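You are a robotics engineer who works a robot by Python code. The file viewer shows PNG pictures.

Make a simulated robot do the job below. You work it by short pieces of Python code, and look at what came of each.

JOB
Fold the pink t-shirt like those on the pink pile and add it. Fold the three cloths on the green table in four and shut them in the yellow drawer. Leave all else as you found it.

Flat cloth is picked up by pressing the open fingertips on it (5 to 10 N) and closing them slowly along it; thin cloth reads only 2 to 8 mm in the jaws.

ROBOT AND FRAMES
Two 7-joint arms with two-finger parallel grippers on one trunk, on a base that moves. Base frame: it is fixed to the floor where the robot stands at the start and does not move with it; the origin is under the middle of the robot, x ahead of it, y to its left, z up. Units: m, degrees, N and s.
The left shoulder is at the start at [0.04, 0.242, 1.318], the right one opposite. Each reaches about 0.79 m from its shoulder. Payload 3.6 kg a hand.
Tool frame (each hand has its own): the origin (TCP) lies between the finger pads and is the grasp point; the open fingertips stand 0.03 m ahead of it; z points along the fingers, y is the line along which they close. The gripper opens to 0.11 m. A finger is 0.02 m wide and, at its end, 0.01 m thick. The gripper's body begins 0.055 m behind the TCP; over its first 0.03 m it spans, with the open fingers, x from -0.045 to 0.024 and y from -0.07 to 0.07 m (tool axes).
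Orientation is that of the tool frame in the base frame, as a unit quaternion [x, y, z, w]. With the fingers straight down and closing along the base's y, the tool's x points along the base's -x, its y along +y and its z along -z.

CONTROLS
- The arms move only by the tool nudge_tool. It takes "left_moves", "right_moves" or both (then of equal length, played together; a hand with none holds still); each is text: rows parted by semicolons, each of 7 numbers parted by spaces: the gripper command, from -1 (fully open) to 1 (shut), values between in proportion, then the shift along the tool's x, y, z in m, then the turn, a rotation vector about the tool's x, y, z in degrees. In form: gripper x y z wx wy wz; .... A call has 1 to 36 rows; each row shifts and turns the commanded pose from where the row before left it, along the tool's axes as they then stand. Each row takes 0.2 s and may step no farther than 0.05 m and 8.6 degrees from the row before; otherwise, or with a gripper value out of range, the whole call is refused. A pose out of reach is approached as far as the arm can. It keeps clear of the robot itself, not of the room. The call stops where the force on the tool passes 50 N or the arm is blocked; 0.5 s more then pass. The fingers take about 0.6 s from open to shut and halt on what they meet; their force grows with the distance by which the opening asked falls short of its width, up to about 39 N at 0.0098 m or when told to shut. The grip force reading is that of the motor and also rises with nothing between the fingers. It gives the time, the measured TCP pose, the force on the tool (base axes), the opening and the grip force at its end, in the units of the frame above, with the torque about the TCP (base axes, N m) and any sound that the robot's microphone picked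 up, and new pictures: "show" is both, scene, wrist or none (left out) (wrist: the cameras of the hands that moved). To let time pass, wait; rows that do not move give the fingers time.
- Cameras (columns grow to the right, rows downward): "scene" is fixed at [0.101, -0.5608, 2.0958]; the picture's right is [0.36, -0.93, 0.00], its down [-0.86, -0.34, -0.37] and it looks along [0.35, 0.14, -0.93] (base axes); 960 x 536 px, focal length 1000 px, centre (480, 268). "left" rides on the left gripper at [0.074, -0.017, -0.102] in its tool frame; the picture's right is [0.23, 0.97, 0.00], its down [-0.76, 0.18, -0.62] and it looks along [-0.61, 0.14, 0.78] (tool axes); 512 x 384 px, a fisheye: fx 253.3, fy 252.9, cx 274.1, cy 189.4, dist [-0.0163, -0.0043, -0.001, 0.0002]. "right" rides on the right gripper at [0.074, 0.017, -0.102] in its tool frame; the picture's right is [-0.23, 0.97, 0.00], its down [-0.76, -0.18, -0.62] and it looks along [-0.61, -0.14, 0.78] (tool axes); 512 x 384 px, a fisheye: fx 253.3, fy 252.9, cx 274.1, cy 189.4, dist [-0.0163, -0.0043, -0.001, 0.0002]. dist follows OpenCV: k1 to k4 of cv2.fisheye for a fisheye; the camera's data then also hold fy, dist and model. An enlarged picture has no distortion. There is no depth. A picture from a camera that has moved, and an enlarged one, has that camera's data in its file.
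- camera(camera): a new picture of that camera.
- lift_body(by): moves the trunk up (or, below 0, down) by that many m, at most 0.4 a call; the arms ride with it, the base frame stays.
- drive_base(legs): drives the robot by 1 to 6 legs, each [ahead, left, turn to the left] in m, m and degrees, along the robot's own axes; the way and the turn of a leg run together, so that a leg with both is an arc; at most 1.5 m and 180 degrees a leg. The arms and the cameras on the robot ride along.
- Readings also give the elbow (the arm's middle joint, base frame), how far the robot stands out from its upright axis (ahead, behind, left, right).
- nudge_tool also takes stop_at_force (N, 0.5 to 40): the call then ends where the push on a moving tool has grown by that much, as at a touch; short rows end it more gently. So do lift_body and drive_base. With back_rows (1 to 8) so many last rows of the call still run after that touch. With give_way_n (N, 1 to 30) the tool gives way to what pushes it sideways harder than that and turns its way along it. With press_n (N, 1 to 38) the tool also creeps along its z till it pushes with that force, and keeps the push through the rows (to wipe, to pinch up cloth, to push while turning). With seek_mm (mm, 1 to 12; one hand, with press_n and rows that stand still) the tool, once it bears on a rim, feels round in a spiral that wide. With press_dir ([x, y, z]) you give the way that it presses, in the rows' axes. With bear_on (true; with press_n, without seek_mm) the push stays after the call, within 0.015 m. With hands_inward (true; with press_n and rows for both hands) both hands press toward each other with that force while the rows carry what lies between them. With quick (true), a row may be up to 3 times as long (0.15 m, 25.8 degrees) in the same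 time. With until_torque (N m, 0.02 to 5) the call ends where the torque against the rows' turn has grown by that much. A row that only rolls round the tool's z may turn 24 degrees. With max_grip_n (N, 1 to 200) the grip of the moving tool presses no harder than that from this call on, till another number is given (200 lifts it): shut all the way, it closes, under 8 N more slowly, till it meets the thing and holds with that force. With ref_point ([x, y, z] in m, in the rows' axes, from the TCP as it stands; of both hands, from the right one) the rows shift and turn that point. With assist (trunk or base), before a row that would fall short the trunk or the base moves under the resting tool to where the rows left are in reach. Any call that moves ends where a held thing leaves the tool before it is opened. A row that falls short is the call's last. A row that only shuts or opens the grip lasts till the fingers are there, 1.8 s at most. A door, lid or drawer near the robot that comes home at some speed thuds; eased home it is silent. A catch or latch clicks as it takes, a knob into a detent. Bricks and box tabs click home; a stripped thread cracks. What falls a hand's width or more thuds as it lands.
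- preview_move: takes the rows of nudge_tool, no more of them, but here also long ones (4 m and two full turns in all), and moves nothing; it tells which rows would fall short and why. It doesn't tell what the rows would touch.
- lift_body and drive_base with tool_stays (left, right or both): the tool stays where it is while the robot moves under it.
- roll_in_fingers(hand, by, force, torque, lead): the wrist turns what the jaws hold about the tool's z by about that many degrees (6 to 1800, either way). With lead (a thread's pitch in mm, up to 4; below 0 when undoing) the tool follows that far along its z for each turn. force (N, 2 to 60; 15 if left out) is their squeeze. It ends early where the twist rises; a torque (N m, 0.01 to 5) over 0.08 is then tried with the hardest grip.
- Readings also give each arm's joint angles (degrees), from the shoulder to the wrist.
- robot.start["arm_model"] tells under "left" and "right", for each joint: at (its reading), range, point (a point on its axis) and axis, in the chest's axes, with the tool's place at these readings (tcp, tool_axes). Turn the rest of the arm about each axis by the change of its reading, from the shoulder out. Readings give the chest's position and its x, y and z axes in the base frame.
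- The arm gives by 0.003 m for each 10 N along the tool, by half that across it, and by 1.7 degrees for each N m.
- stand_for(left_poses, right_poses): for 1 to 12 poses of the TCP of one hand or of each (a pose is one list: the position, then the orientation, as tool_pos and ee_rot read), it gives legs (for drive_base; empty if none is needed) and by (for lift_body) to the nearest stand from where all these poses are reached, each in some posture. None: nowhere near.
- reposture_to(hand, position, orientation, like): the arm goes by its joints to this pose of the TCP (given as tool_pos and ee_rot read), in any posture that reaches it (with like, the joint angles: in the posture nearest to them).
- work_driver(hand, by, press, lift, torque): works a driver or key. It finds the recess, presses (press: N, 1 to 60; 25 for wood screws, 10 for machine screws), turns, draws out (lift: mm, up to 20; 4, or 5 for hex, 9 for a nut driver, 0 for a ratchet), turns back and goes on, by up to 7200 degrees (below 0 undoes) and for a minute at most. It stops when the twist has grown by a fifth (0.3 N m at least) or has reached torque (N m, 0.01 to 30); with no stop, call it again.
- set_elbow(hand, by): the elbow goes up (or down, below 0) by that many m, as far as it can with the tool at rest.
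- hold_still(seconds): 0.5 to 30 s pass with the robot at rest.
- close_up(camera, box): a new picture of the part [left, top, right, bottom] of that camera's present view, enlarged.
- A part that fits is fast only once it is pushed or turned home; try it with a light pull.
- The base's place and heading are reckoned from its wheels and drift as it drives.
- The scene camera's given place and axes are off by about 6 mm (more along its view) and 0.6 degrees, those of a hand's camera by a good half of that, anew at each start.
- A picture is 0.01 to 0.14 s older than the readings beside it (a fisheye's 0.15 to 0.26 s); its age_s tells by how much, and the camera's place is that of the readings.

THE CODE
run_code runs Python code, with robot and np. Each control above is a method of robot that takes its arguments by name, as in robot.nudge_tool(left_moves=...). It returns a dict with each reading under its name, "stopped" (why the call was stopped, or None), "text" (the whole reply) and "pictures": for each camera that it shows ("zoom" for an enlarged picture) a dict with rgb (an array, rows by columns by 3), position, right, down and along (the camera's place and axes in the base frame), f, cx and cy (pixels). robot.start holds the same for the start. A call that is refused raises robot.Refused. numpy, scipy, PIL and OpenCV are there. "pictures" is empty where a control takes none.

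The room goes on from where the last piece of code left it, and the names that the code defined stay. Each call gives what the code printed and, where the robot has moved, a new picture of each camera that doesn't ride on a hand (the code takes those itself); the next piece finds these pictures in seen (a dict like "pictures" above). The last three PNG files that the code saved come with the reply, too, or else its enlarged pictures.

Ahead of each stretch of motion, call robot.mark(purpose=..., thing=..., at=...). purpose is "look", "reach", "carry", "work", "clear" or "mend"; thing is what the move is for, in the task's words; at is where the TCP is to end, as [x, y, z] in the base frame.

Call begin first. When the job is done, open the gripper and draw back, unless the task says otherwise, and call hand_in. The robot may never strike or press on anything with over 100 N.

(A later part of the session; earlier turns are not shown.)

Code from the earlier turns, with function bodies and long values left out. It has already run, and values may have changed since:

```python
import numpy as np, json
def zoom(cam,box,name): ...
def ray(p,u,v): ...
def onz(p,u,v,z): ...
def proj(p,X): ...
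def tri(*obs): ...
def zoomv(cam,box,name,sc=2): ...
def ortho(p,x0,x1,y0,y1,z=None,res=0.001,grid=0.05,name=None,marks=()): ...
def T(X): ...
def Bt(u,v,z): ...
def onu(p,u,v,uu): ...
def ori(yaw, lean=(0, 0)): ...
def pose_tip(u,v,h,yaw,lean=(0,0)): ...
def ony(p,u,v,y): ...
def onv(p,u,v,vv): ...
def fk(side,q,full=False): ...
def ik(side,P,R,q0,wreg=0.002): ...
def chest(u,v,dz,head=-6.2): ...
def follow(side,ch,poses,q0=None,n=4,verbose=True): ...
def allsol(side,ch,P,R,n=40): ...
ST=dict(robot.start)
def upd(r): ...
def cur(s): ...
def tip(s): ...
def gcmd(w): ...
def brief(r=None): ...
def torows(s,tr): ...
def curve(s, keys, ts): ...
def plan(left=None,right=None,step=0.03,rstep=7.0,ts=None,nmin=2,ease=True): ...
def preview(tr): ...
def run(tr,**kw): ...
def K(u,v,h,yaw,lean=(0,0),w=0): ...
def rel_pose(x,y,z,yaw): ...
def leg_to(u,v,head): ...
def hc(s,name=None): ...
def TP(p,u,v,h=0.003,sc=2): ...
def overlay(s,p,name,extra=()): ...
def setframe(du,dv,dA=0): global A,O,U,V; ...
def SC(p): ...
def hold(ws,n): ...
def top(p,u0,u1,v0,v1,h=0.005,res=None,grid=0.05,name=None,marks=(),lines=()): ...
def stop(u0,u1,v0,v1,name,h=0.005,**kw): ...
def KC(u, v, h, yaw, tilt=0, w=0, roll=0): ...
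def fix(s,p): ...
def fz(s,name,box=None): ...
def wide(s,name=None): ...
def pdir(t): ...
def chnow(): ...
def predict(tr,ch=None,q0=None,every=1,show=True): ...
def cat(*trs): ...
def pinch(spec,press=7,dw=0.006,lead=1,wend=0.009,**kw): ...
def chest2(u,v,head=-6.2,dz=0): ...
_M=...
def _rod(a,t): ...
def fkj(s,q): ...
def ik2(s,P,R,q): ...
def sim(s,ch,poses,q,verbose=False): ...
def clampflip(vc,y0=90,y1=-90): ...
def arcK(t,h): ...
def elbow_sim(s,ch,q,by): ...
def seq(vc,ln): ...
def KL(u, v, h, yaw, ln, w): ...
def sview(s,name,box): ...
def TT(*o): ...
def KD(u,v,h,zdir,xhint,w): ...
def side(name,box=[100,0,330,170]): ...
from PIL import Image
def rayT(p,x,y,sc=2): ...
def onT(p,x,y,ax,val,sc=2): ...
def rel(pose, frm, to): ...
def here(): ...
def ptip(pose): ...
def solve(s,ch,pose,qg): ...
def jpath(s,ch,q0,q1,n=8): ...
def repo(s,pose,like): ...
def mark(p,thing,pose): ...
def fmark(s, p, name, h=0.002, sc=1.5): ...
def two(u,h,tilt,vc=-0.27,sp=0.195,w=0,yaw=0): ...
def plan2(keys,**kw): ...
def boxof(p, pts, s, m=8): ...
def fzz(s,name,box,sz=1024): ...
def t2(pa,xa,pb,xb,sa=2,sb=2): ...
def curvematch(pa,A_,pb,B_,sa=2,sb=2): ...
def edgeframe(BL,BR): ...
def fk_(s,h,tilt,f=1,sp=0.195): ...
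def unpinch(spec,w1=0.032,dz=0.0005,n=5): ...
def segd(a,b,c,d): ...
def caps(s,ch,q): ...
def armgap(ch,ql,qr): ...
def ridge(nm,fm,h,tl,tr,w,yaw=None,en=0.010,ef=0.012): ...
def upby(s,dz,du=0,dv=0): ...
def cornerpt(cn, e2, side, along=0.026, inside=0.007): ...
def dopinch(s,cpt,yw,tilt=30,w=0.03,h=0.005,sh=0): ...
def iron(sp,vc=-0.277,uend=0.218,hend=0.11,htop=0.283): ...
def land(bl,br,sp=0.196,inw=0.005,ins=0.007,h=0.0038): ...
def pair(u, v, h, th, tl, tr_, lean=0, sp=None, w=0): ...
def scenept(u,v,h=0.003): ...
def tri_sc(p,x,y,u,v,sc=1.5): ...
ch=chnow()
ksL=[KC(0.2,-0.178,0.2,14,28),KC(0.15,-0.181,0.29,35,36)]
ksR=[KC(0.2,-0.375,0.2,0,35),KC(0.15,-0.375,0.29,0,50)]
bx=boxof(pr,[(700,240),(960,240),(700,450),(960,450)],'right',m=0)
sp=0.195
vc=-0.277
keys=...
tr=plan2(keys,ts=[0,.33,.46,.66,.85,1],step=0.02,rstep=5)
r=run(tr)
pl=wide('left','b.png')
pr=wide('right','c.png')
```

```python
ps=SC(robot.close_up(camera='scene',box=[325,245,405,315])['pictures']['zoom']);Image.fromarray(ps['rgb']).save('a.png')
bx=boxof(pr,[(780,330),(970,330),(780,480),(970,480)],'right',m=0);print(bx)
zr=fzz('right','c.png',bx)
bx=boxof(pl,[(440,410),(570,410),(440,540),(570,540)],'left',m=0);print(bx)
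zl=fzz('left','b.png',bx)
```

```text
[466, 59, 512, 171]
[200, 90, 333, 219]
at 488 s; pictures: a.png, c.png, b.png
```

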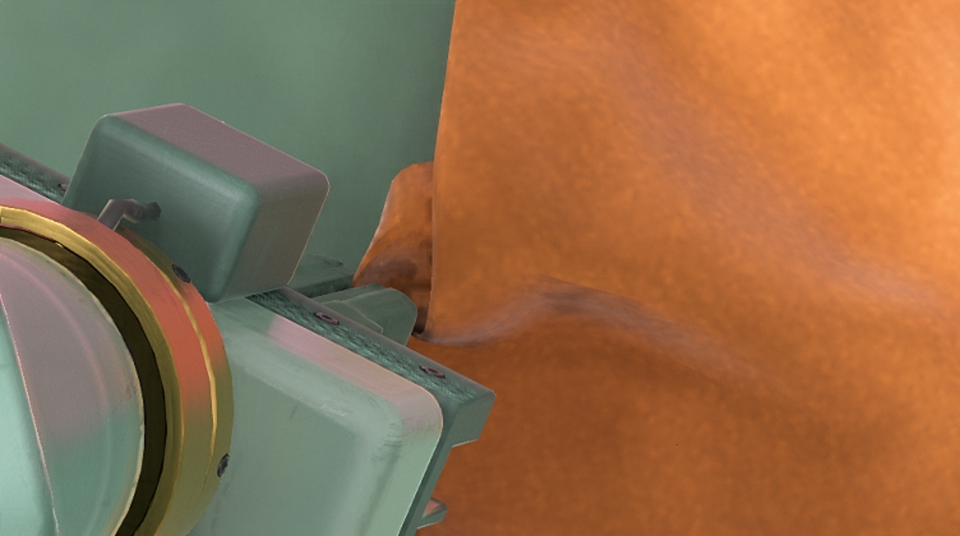

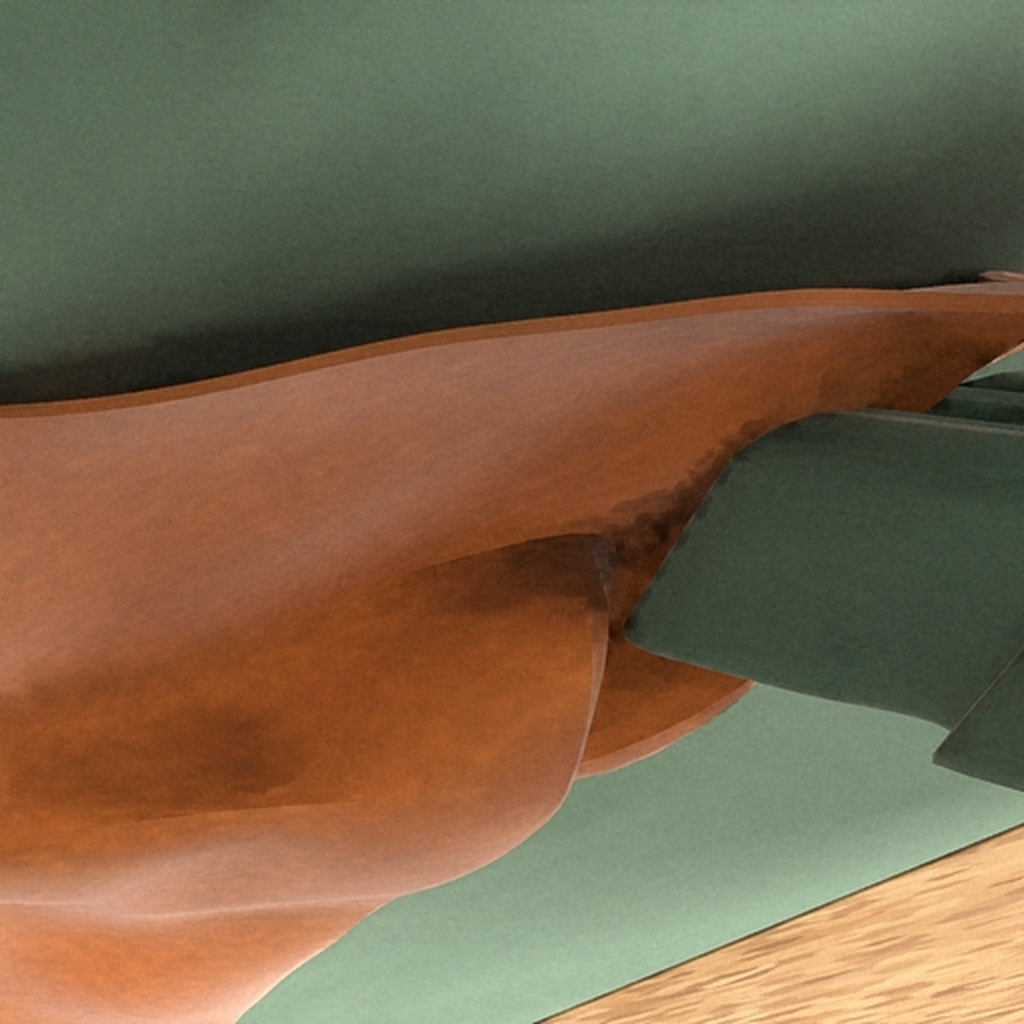

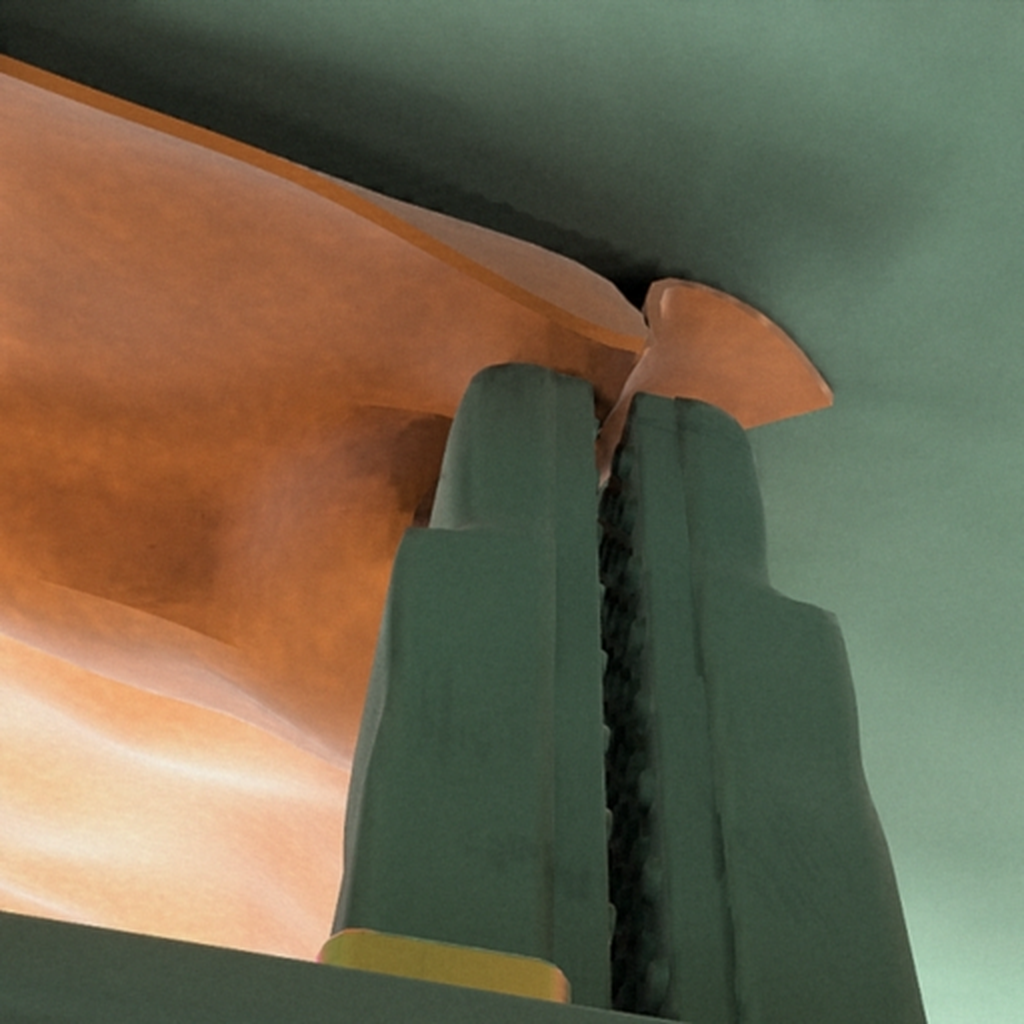

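```python
mark('mend','orange cloth, hold its far part down',KC(0.215,-0.19,0.006,25,10,0.012))
tr=unpinch({'right':-1},w1=0.026,dz=0.001,n=3)
r=run(tr)
ks=[KC(0.075,-0.385,0.04,0,27,0.026),KC(0.19,-0.29,0.06,15,16,0.016),KC(0.213,-0.195,0.03,25,10,0.012),KC(0.215,-0.19,0.010,25,10,0.012)]
tr=plan(right=ks,ts=[0,.18,.56,.87,1],step=0.03)
print(sim('right',chnow(),tr['right'],np.array(ST['right_joint angles']),verbose=False))
```

```text
(array([ 78.61699068, -18.96955618, -84.60002475,  28.95311973,  92.5682338 , -71.94707634,  31.90572999]), {'step': 16, 'margin': 4, 'err': np.float64(0.051), 'elbv': np.float64(-0.652), 'path': 106})
at 489 s; pictures: scene
```

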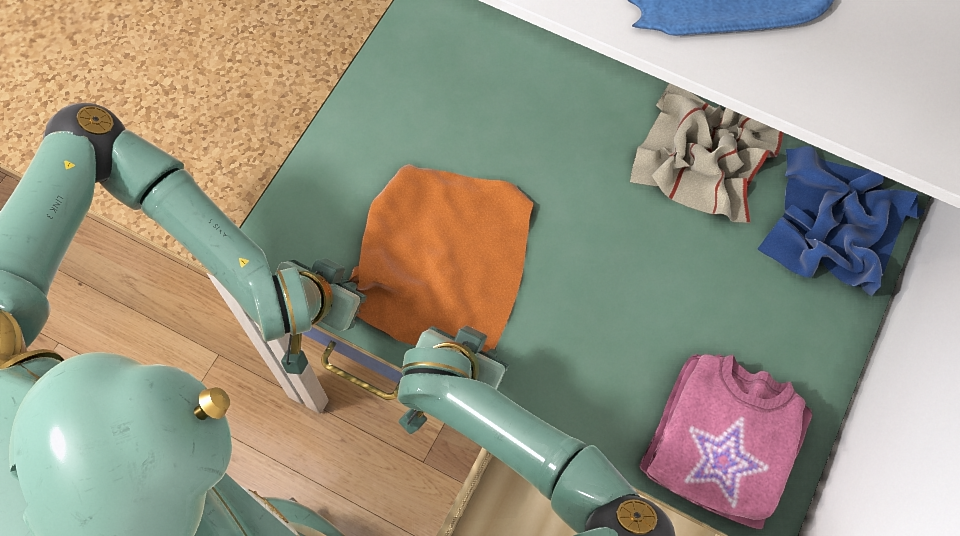

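```python
ch=chnow();ql=np.array(ST['left_joint angles'])
for (u,v) in((0.205,-0.195),(0.19,-0.2)):
  for yw_ in(45,60,75):
    for tl in(28,36):
        ks=[KC(0.08,-0.385,0.04,0,30,0.026),KC(u-0.02,v-0.09,0.06,yw_*0.7,tl,0.016),KC(u,v-0.005,0.03,yw_,tl,0.012),KC(u,v,0.008,yw_,tl,0.012)]
        q,i=sim('right',ch,ks,np.array(ST['right_joint angles']));print(u,v,yw_,tl,q.round(0),i,armgap(ch,ql,q))
```

```text
0.205 -0.195 45 28 [ 78. -15. -93.  37.  92. -56.  14.] {'step': 14, 'margin': 8, 'err': np.float64(0.0), 'elbv': np.float64(-0.651), 'path': 105} (np.float64(0.038), 'body', 'cam')
0.205 -0.195 45 36 [ 79.  -8. -98.  50.  85. -44.  20.] {'step': 13, 'margin': 15, 'err': np.float64(0.0), 'elbv': np.float64(-0.651), 'path': 98} (np.float64(0.04), 'body', 'cam')
0.205 -0.195 60 28 [ 78. -19. -88.  25. 104. -60. -16.] {'step': 15, 'margin': 4, 'err': np.float64(0.0), 'elbv': np.float64(-0.651), 'path': 136} (np.float64(0.06), 'body', 'body')
0.205 -0.195 60 36 [ 77. -10. -92.  40. 104. -49. -15.] {'step': 16, 'margin': 13, 'err': np.float64(0.0), 'elbv': np.float64(-0.651), 'path': 132} (np.float64(0.053), 'body', 'body')
0.205 -0.195 75 28 [  81.  -19. -101.   22.  127.  -60.  -37.] {'step': 16, 'margin': 4, 'err': np.float64(0.014), 'elbv': np.float64(-0.651), 'path': 158} (np.float64(0.056), 'body', 'body')
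0.205 -0.195 75 36 [ 76. -20. -83.  14. 121. -62. -48.] {'step': 20, 'margin': 3, 'err': np.float64(0.003), 'elbv': np.float64(-0.651), 'path': 172} (np.float64(0.058), 'body', 'body')
0.19 -0.2 45 28 [ 79. -10. -96.  48.  89. -56.  21.] {'step': 13, 'margin': 13, 'err': np.float64(0.0), 'elbv': np.float64(-0.651), 'path': 97} (np.float64(0.028), 'body', 'cam')
0.19 -0.2 45 36 [  80.   -4. -100.   58.   81.  -44.   27.] {'step': 12, 'margin': 19, 'err': np.float64(0.0), 'elbv': np.float64(-0.651), 'path': 91} (np.float64(0.032), 'body', 'cam')
0.19 -0.2 60 28 [ 78. -12. -92.  40. 101. -59.  -6.] {'step': 15, 'margin': 11, 'err': np.float64(0.0), 'elbv': np.float64(-0.651), 'path': 124} (np.float64(0.045), 'body', 'body')
0.19 -0.2 60 36 [ 78.  -5. -96.  50. 100. -46.  -8.] {'step': 15, 'margin': 18, 'err': np.float64(0.0), 'elbv': np.float64(-0.651), 'path': 125} (np.float64(0.038), 'body', 'body')
0.19 -0.2 75 28 [ 78. -20. -86.  21. 114. -67. -35.] {'step': 16, 'margin': 3, 'err': np.float64(0.0), 'elbv': np.float64(-0.651), 'path': 158} (np.float64(0.049), 'body', 'body')
0.19 -0.2 75 36 [ 76. -11. -88.  34. 117. -58. -37.] {'step': 18, 'margin': 12, 'err': np.float64(0.0), 'elbv': np.float64(-0.651), 'path': 157} (np.float64(0.046), 'body', 'body')
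at 489 s; pictures: none, as the robot has not moved
```

```python
u,v=0.2,-0.192
mark('mend','orange cloth, hold its far part down',KC(u,v,0.005,50,35,0.016))
ks=[KC(0.078,-0.387,0.04,3,30,0.028),KC(u-0.02,v-0.09,0.06,35,34,0.02),KC(u,v-0.004,0.028,50,35,0.016),KC(u,v,0.007,50,35,0.016)]
r=run(plan(right=ks,ts=[0,.15,.56,.87,1],step=0.03));brief(r)
r=run(hold({'right':0.016},2),press_n=12,press_dir=pdir(35),bear_on=True);brief(r)
pr=wide('right','c.png');pl=wide('left','b.png')
```

```text
left tip [ 0.063 -0.182  0.013] w 0.002 gf 39.0 F [0.1, 0.2, 2.2] q [80.4, 35.3, -108.4, 122.8, 63.0, -100.8, 141.3] elb [-0.003  0.093  1.093]
right tip [ 0.205 -0.185  0.013] w 0.016 gf 0.0 F [-0.1, 0.4, 0.4] q [78.0, -7.9, -95.5, 48.9, 89.1, -46.2, 10.3] elb [-0.08  -0.473  1.076]
t 491.6 base [0.0391, -0.227, -16.6] chest [0.0868, -0.243, 1.1876]
left tip [ 0.063 -0.182  0.013] w 0.002 gf 39.2 F [0.4, 0.2, 1.5] q [80.4, 35.3, -108.4, 122.7, 63.0, -100.7, 141.3] elb [-0.003  0.093  1.093]
right tip [ 0.205 -0.185  0.009] w 0.0157 gf 0.0 F [1.9, 0.0, 10.6] q [77.2, -8.2, -95.4, 48.0, 88.7, -45.4, 9.5] elb [-0.081 -0.471  1.072]
t 492.3 base [0.0391, -0.227, -16.6] chest [0.0859, -0.2428, 1.1881]
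at 492 s; pictures: scene, c.png, b.png
```

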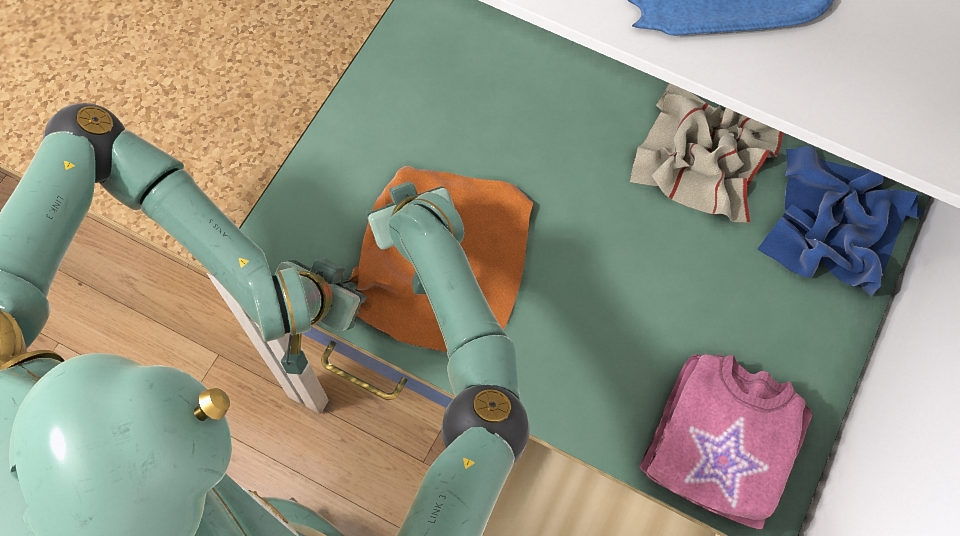

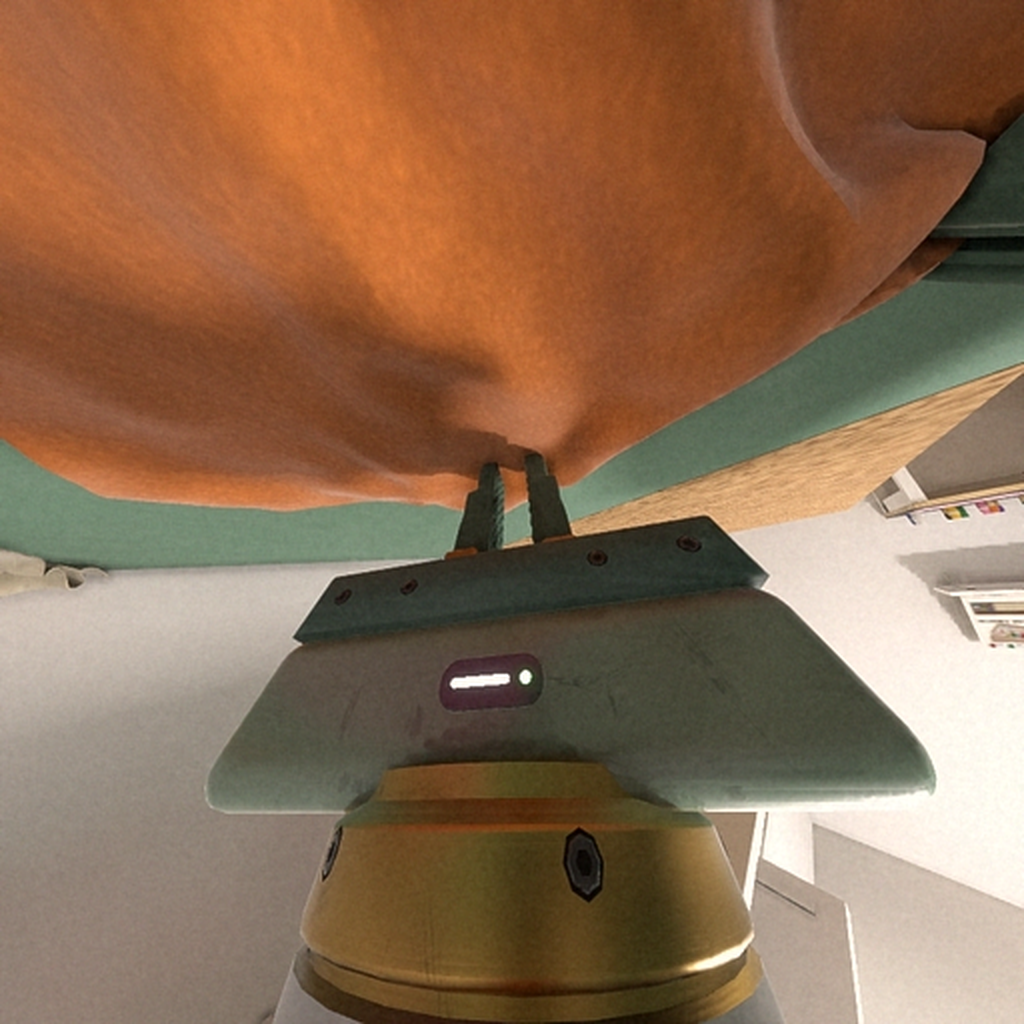

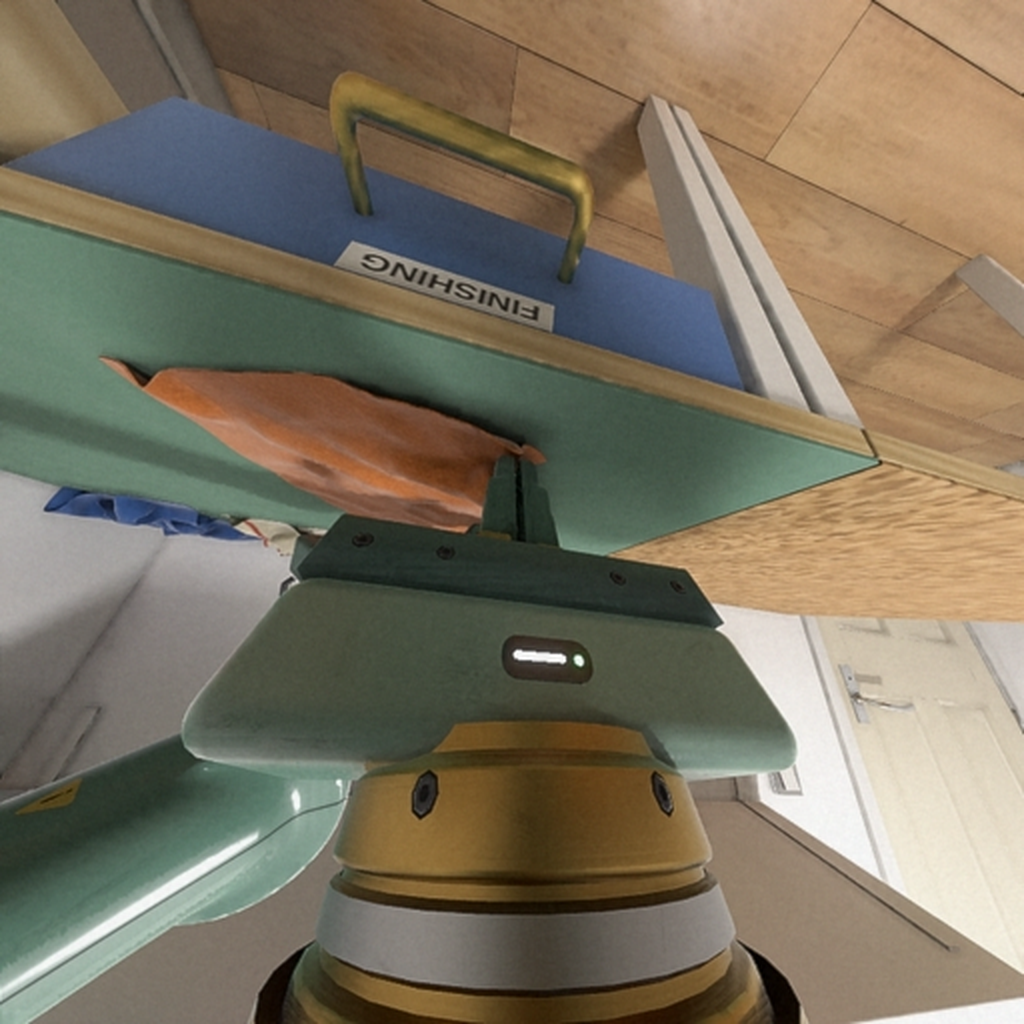

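```python
k=KC(0.005,-0.168,0.028,0,30,0)
mark('mend','orange cloth, pull the pleat out',k)
r=run(plan(left=[KC(0.045,-0.178,0.018,0,30,0),k],ts=[0,.25,1],step=0.008,ease=False),stop_at_force=4);brief(r)
pr=wide('right','c.png');pl=fz('left','b.png')
ps=stop(-0.05,0.3,-0.45,-0.1,'a.png')
```

```text
STOPPED stopped in row 6 (left hand): the force on the tool changed by as much as was asked; the commanded pose now lies on the row's line, as far along as the tool got
STOPPED stopped in row 6 (left hand): the force on the tool changed by as much as was asked; the commanded pose now lies on the row's line, as far along as the tool got
left tip [ 0.04  -0.173  0.028] w 0.002 gf 38.8 F [1.6, 0.2, -0.9] q [81.0, 36.6, -108.7, 128.9, 65.7, -106.8, 146.0] elb [-0.005  0.098  1.096]
right tip [ 0.204 -0.185  0.008] w 0.016 gf 0.9 F [-2.5, -0.2, 10.9] q [77.1, -8.1, -95.1, 48.1, 89.1, -45.6, 9.1] elb [-0.081 -0.471  1.072]
t 494.4 base [0.0391, -0.2269, -16.6] chest [0.0859, -0.2428, 1.188]
at 494 s; pictures: scene, c.png, b.png, a.png
```

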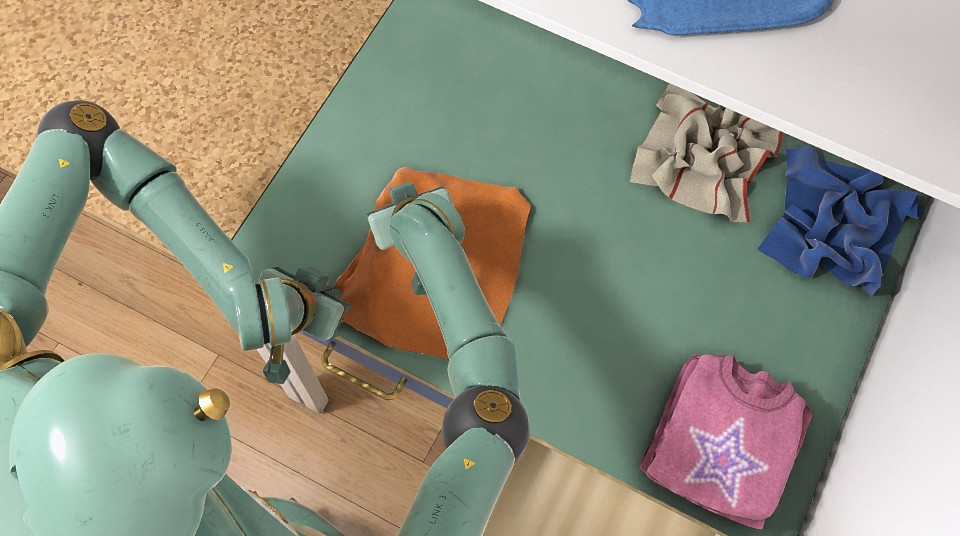

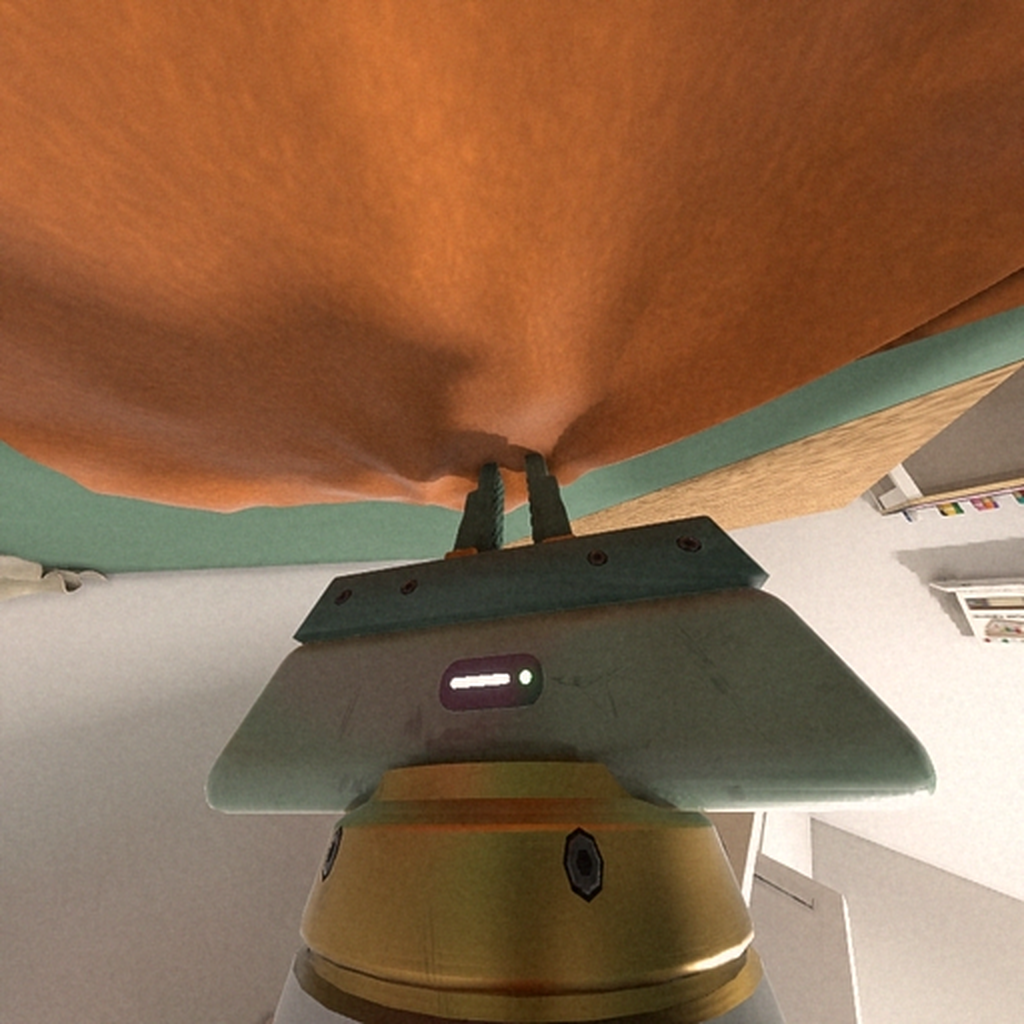

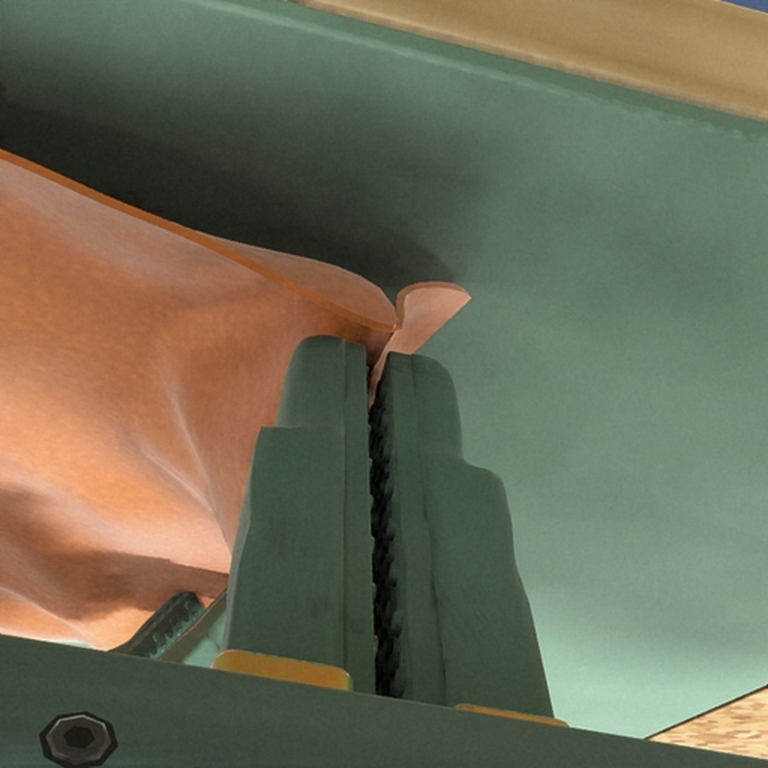

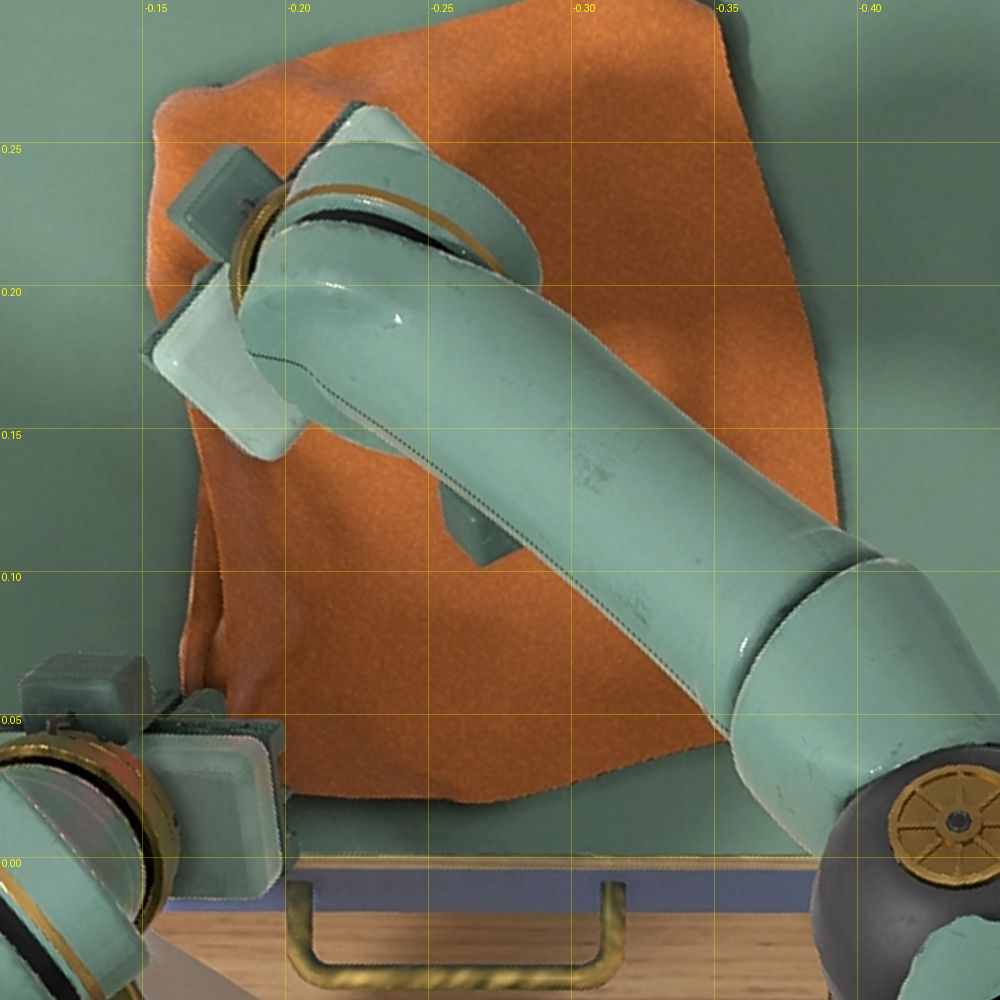

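```python
k=KC(0.008,-0.166,0.03,0,30,0)
r=run(plan(left=[k],step=0.005,ease=False),stop_at_force=4);brief(r)
pl=fz('left','b.png')
ps=SC(robot.close_up(camera='scene',box=[310,220,410,320])['pictures']['zoom']);Image.fromarray(ps['rgb']).save('a.png')
```

```text
STOPPED stopped in row 3 (left hand): the force on the tool changed by as much as was asked; the commanded pose now lies on the row's line, as far along as the tool got
STOPPED stopped in row 3 (left hand): the force on the tool changed by as much as was asked; the commanded pose now lies on the row's line, as far along as the tool got
left tip [ 0.037 -0.173  0.03 ] w 0.002 gf 39.1 F [2.4, 0.0, -1.2] q [81.0, 36.6, -108.6, 129.6, 66.2, -107.8, 146.8] elb [-0.005  0.098  1.096]
right tip [ 0.203 -0.184  0.008] w 0.0162 gf 1.0 F [-3.8, 0.0, 10.9] q [77.1, -8.2, -95.1, 48.1, 89.3, -45.6, 9.0] elb [-0.081 -0.471  1.072]
t 495.5 base [0.0391, -0.2269, -16.6] chest [0.0859, -0.2428, 1.188]
at 496 s; pictures: scene, b.png, a.png
```

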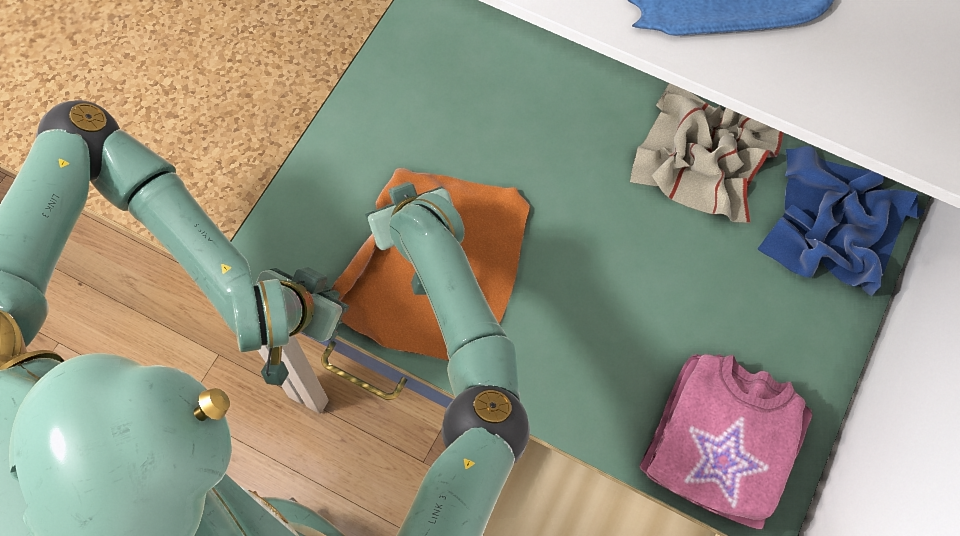

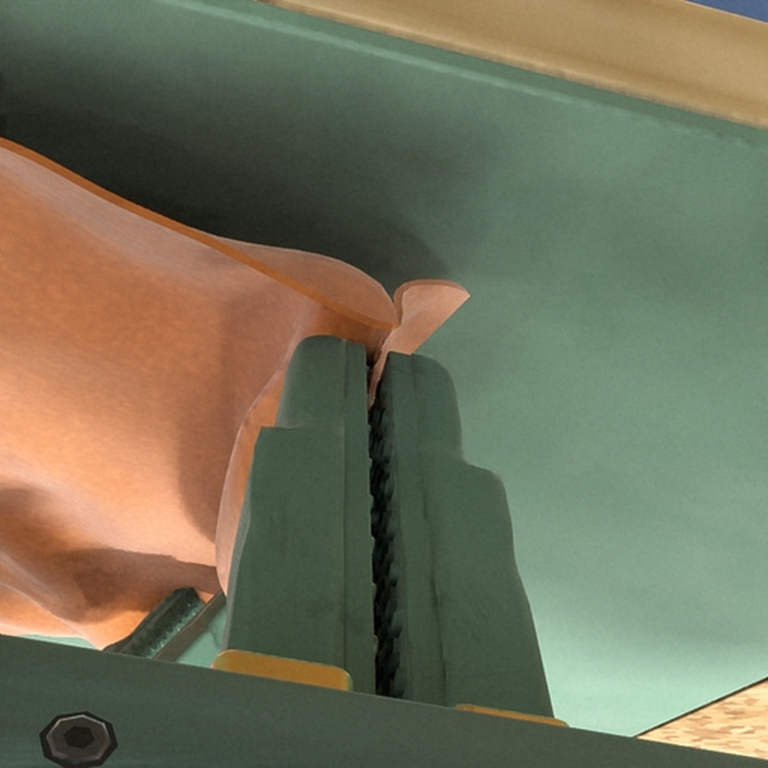

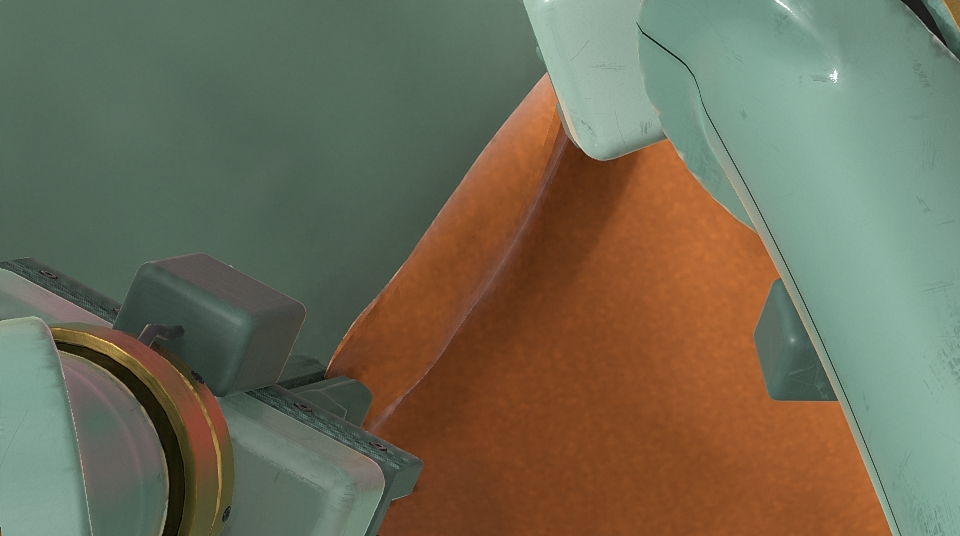

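```python
kr=KC(0.052,-0.382,0.025,10,30,0.03)
mark('reach','orange cloth, right corner',kr)
ksR=[KC(0.195,-0.2,0.035,48,35,0.018),KC(0.13,-0.31,0.06,25,32,0.026),kr]
kl=KC(0.04,-0.178,0.02,0,30,0)
r=run(plan(left=[kl,kl,kl],right=ksR,ts=[0,.15,.6,1],step=0.03));brief(r)
p=fz('right','c.png');fmark('right',p,'c.png')
ps=stop(-0.05,0.33,-0.47,-0.09,'a.png')
```

```text
left tip [ 0.049 -0.178  0.024] w 0.002 gf 39.0 F [-0.2, 0.3, -0.3] q [80.6, 35.8, -107.8, 126.6, 65.9, -105.5, 144.6] elb [-0.004  0.094  1.094]
right tip [ 0.062 -0.381  0.027] w 0.0311 gf 0.1 F [0.2, 0.4, 0.6] q [84.1, 28.4, -106.4, 114.0, 59.9, -79.4, 102.7] elb [-0.123 -0.664  1.106]
t 498.3 base [0.0391, -0.2269, -16.6] chest [0.0867, -0.2431, 1.1878]
at 498 s; pictures: scene, c.png, a.png
```

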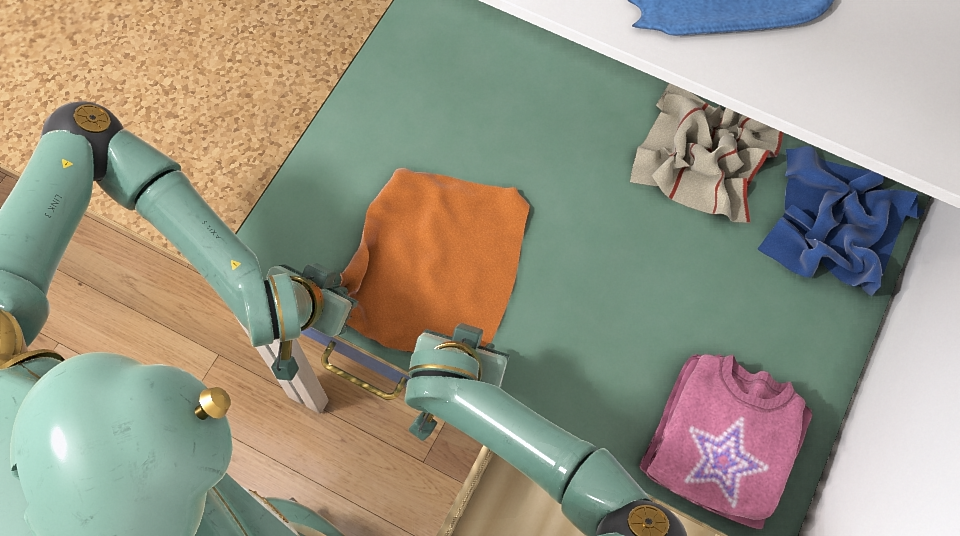

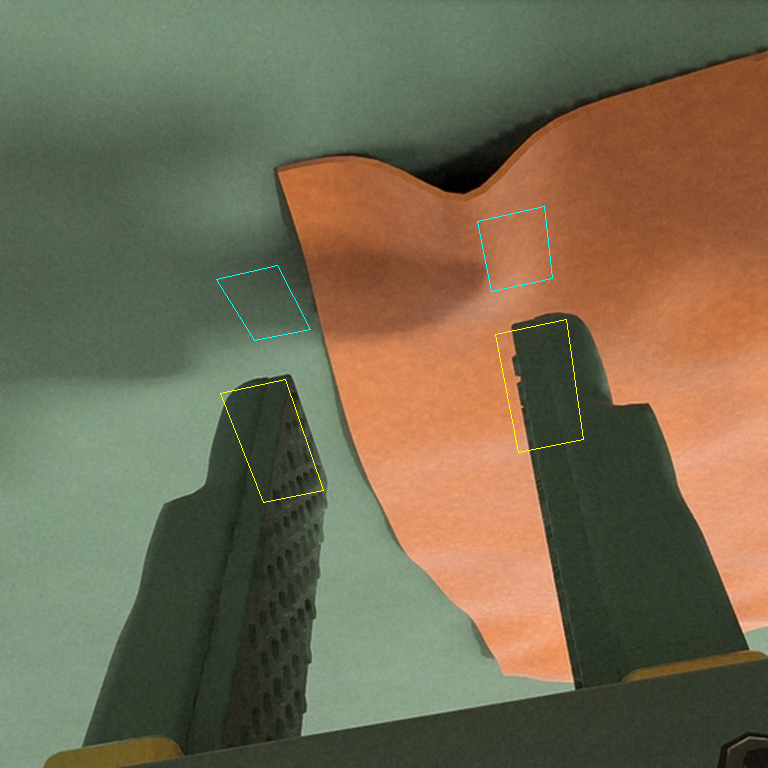

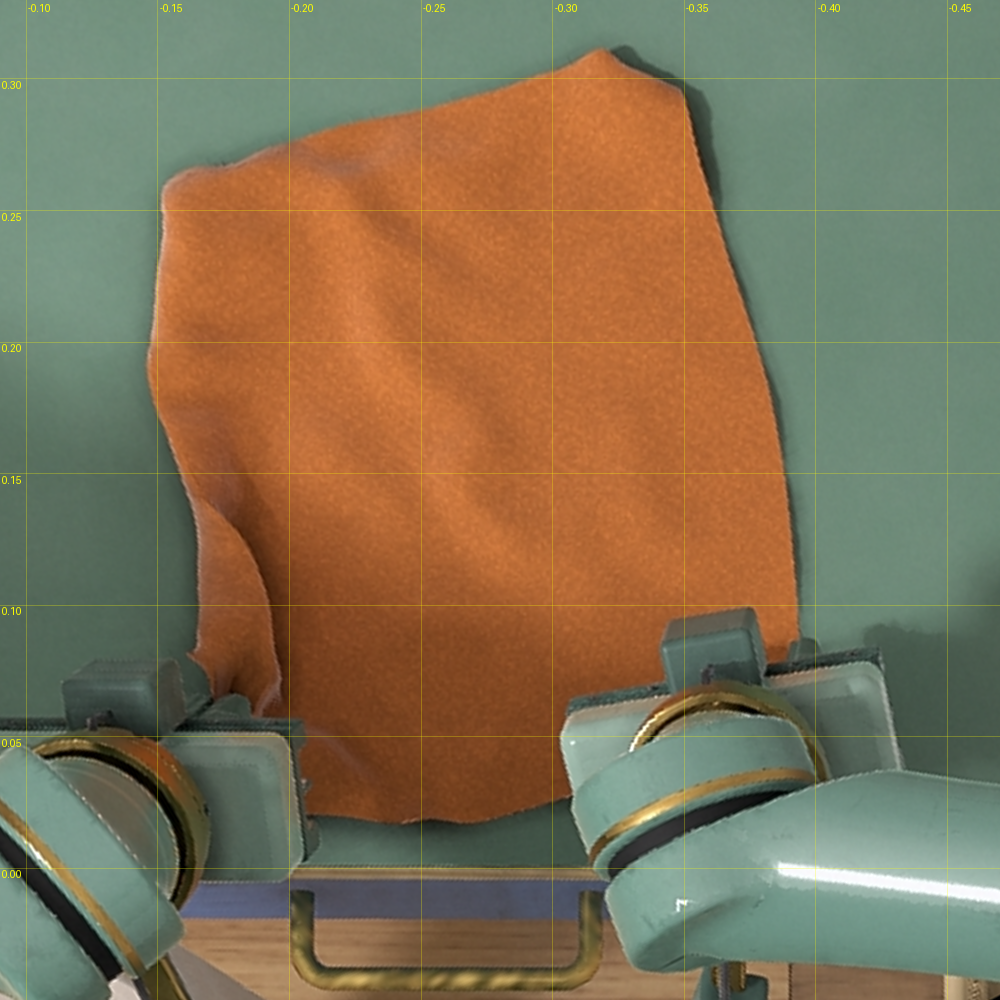

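```python
cn=TP(p,277,168,0.003,1.5);e2=TP(p,600,103,0.003,1.5);print(cn,e2,TP(p,465,195,0.009,1.5))
cpt,yw_=cornerpt(cn,e2,'right',along=0.026,inside=0.007);print(cpt,yw_)
r=dopinch('right',cpt,yw_)
p=fz('right','c.png')
```

```text
[ 0.035 -0.395] [ 0.029 -0.352] [ 0.037 -0.37 ]
[ 0.03833974 -0.3682821 ] 7.943471810590409
pressed [ 0.047 -0.367  0.006] [0.0, 0.2, 4.0]
pinched [ 0.047 -0.367  0.006] w 0.0022 gf 17.6 507.4
at 507 s; pictures: scene, c.png
```

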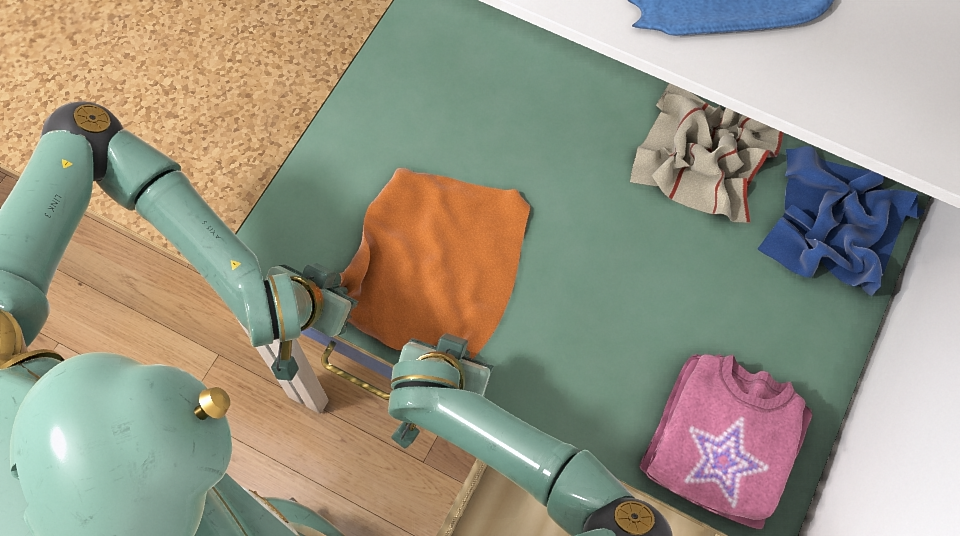

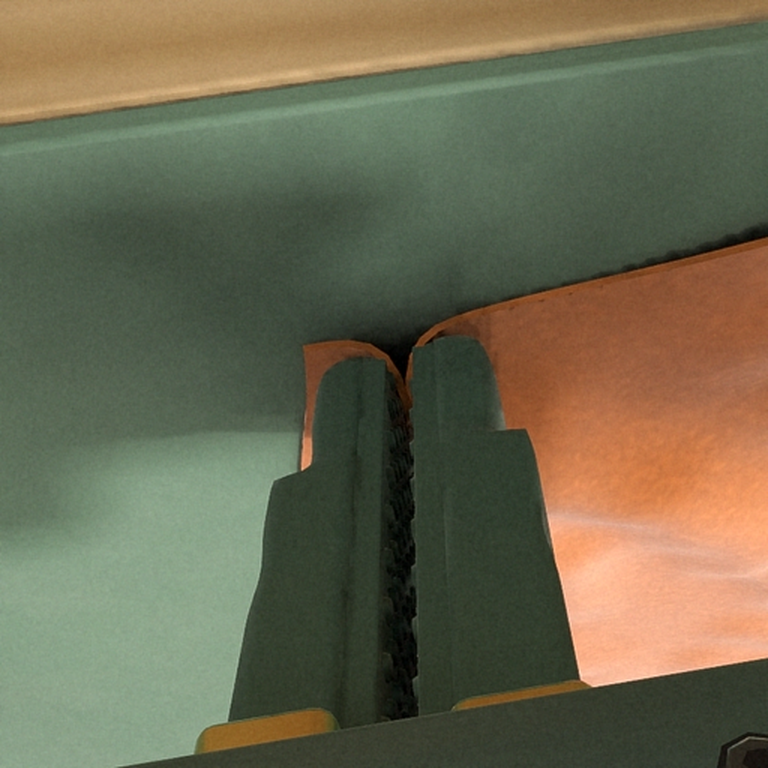

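```python
sp=0.194
keys=[two(0.04,0.07,30,-0.275,0.19),two(0.035,0.19,28,-0.277,0.192),two(0.02,0.298,27,-0.278,sp)]
mark('work','orange cloth, hang it open by two corners',keys[-1][0])
r=run(plan2(keys,ts=[0,.22,.62,1],step=0.025));brief(r)
pl=wide('left','b.png');pr=wide('right','c.png')
```

```text
left tip [ 0.028 -0.181  0.302] w 0.002 gf 38.9 F [0.0, 0.1, -0.5] q [123.2, 37.4, -89.2, 133.6, 128.5, -117.2, 144.9] elb [-0.016  0.103  1.298]
right tip [ 0.03  -0.376  0.3  ] w 0.0022 gf 17.6 F [-0.1, -0.1, 0.6] q [119.4, 27.8, -89.0, 122.1, 117.7, -104.9, 118.2] elb [-0.13  -0.659  1.291]
t 510.8 base [0.0391, -0.2269, -16.6] chest [0.0867, -0.2431, 1.189]
at 512 s; pictures: scene, b.png, c.png
```

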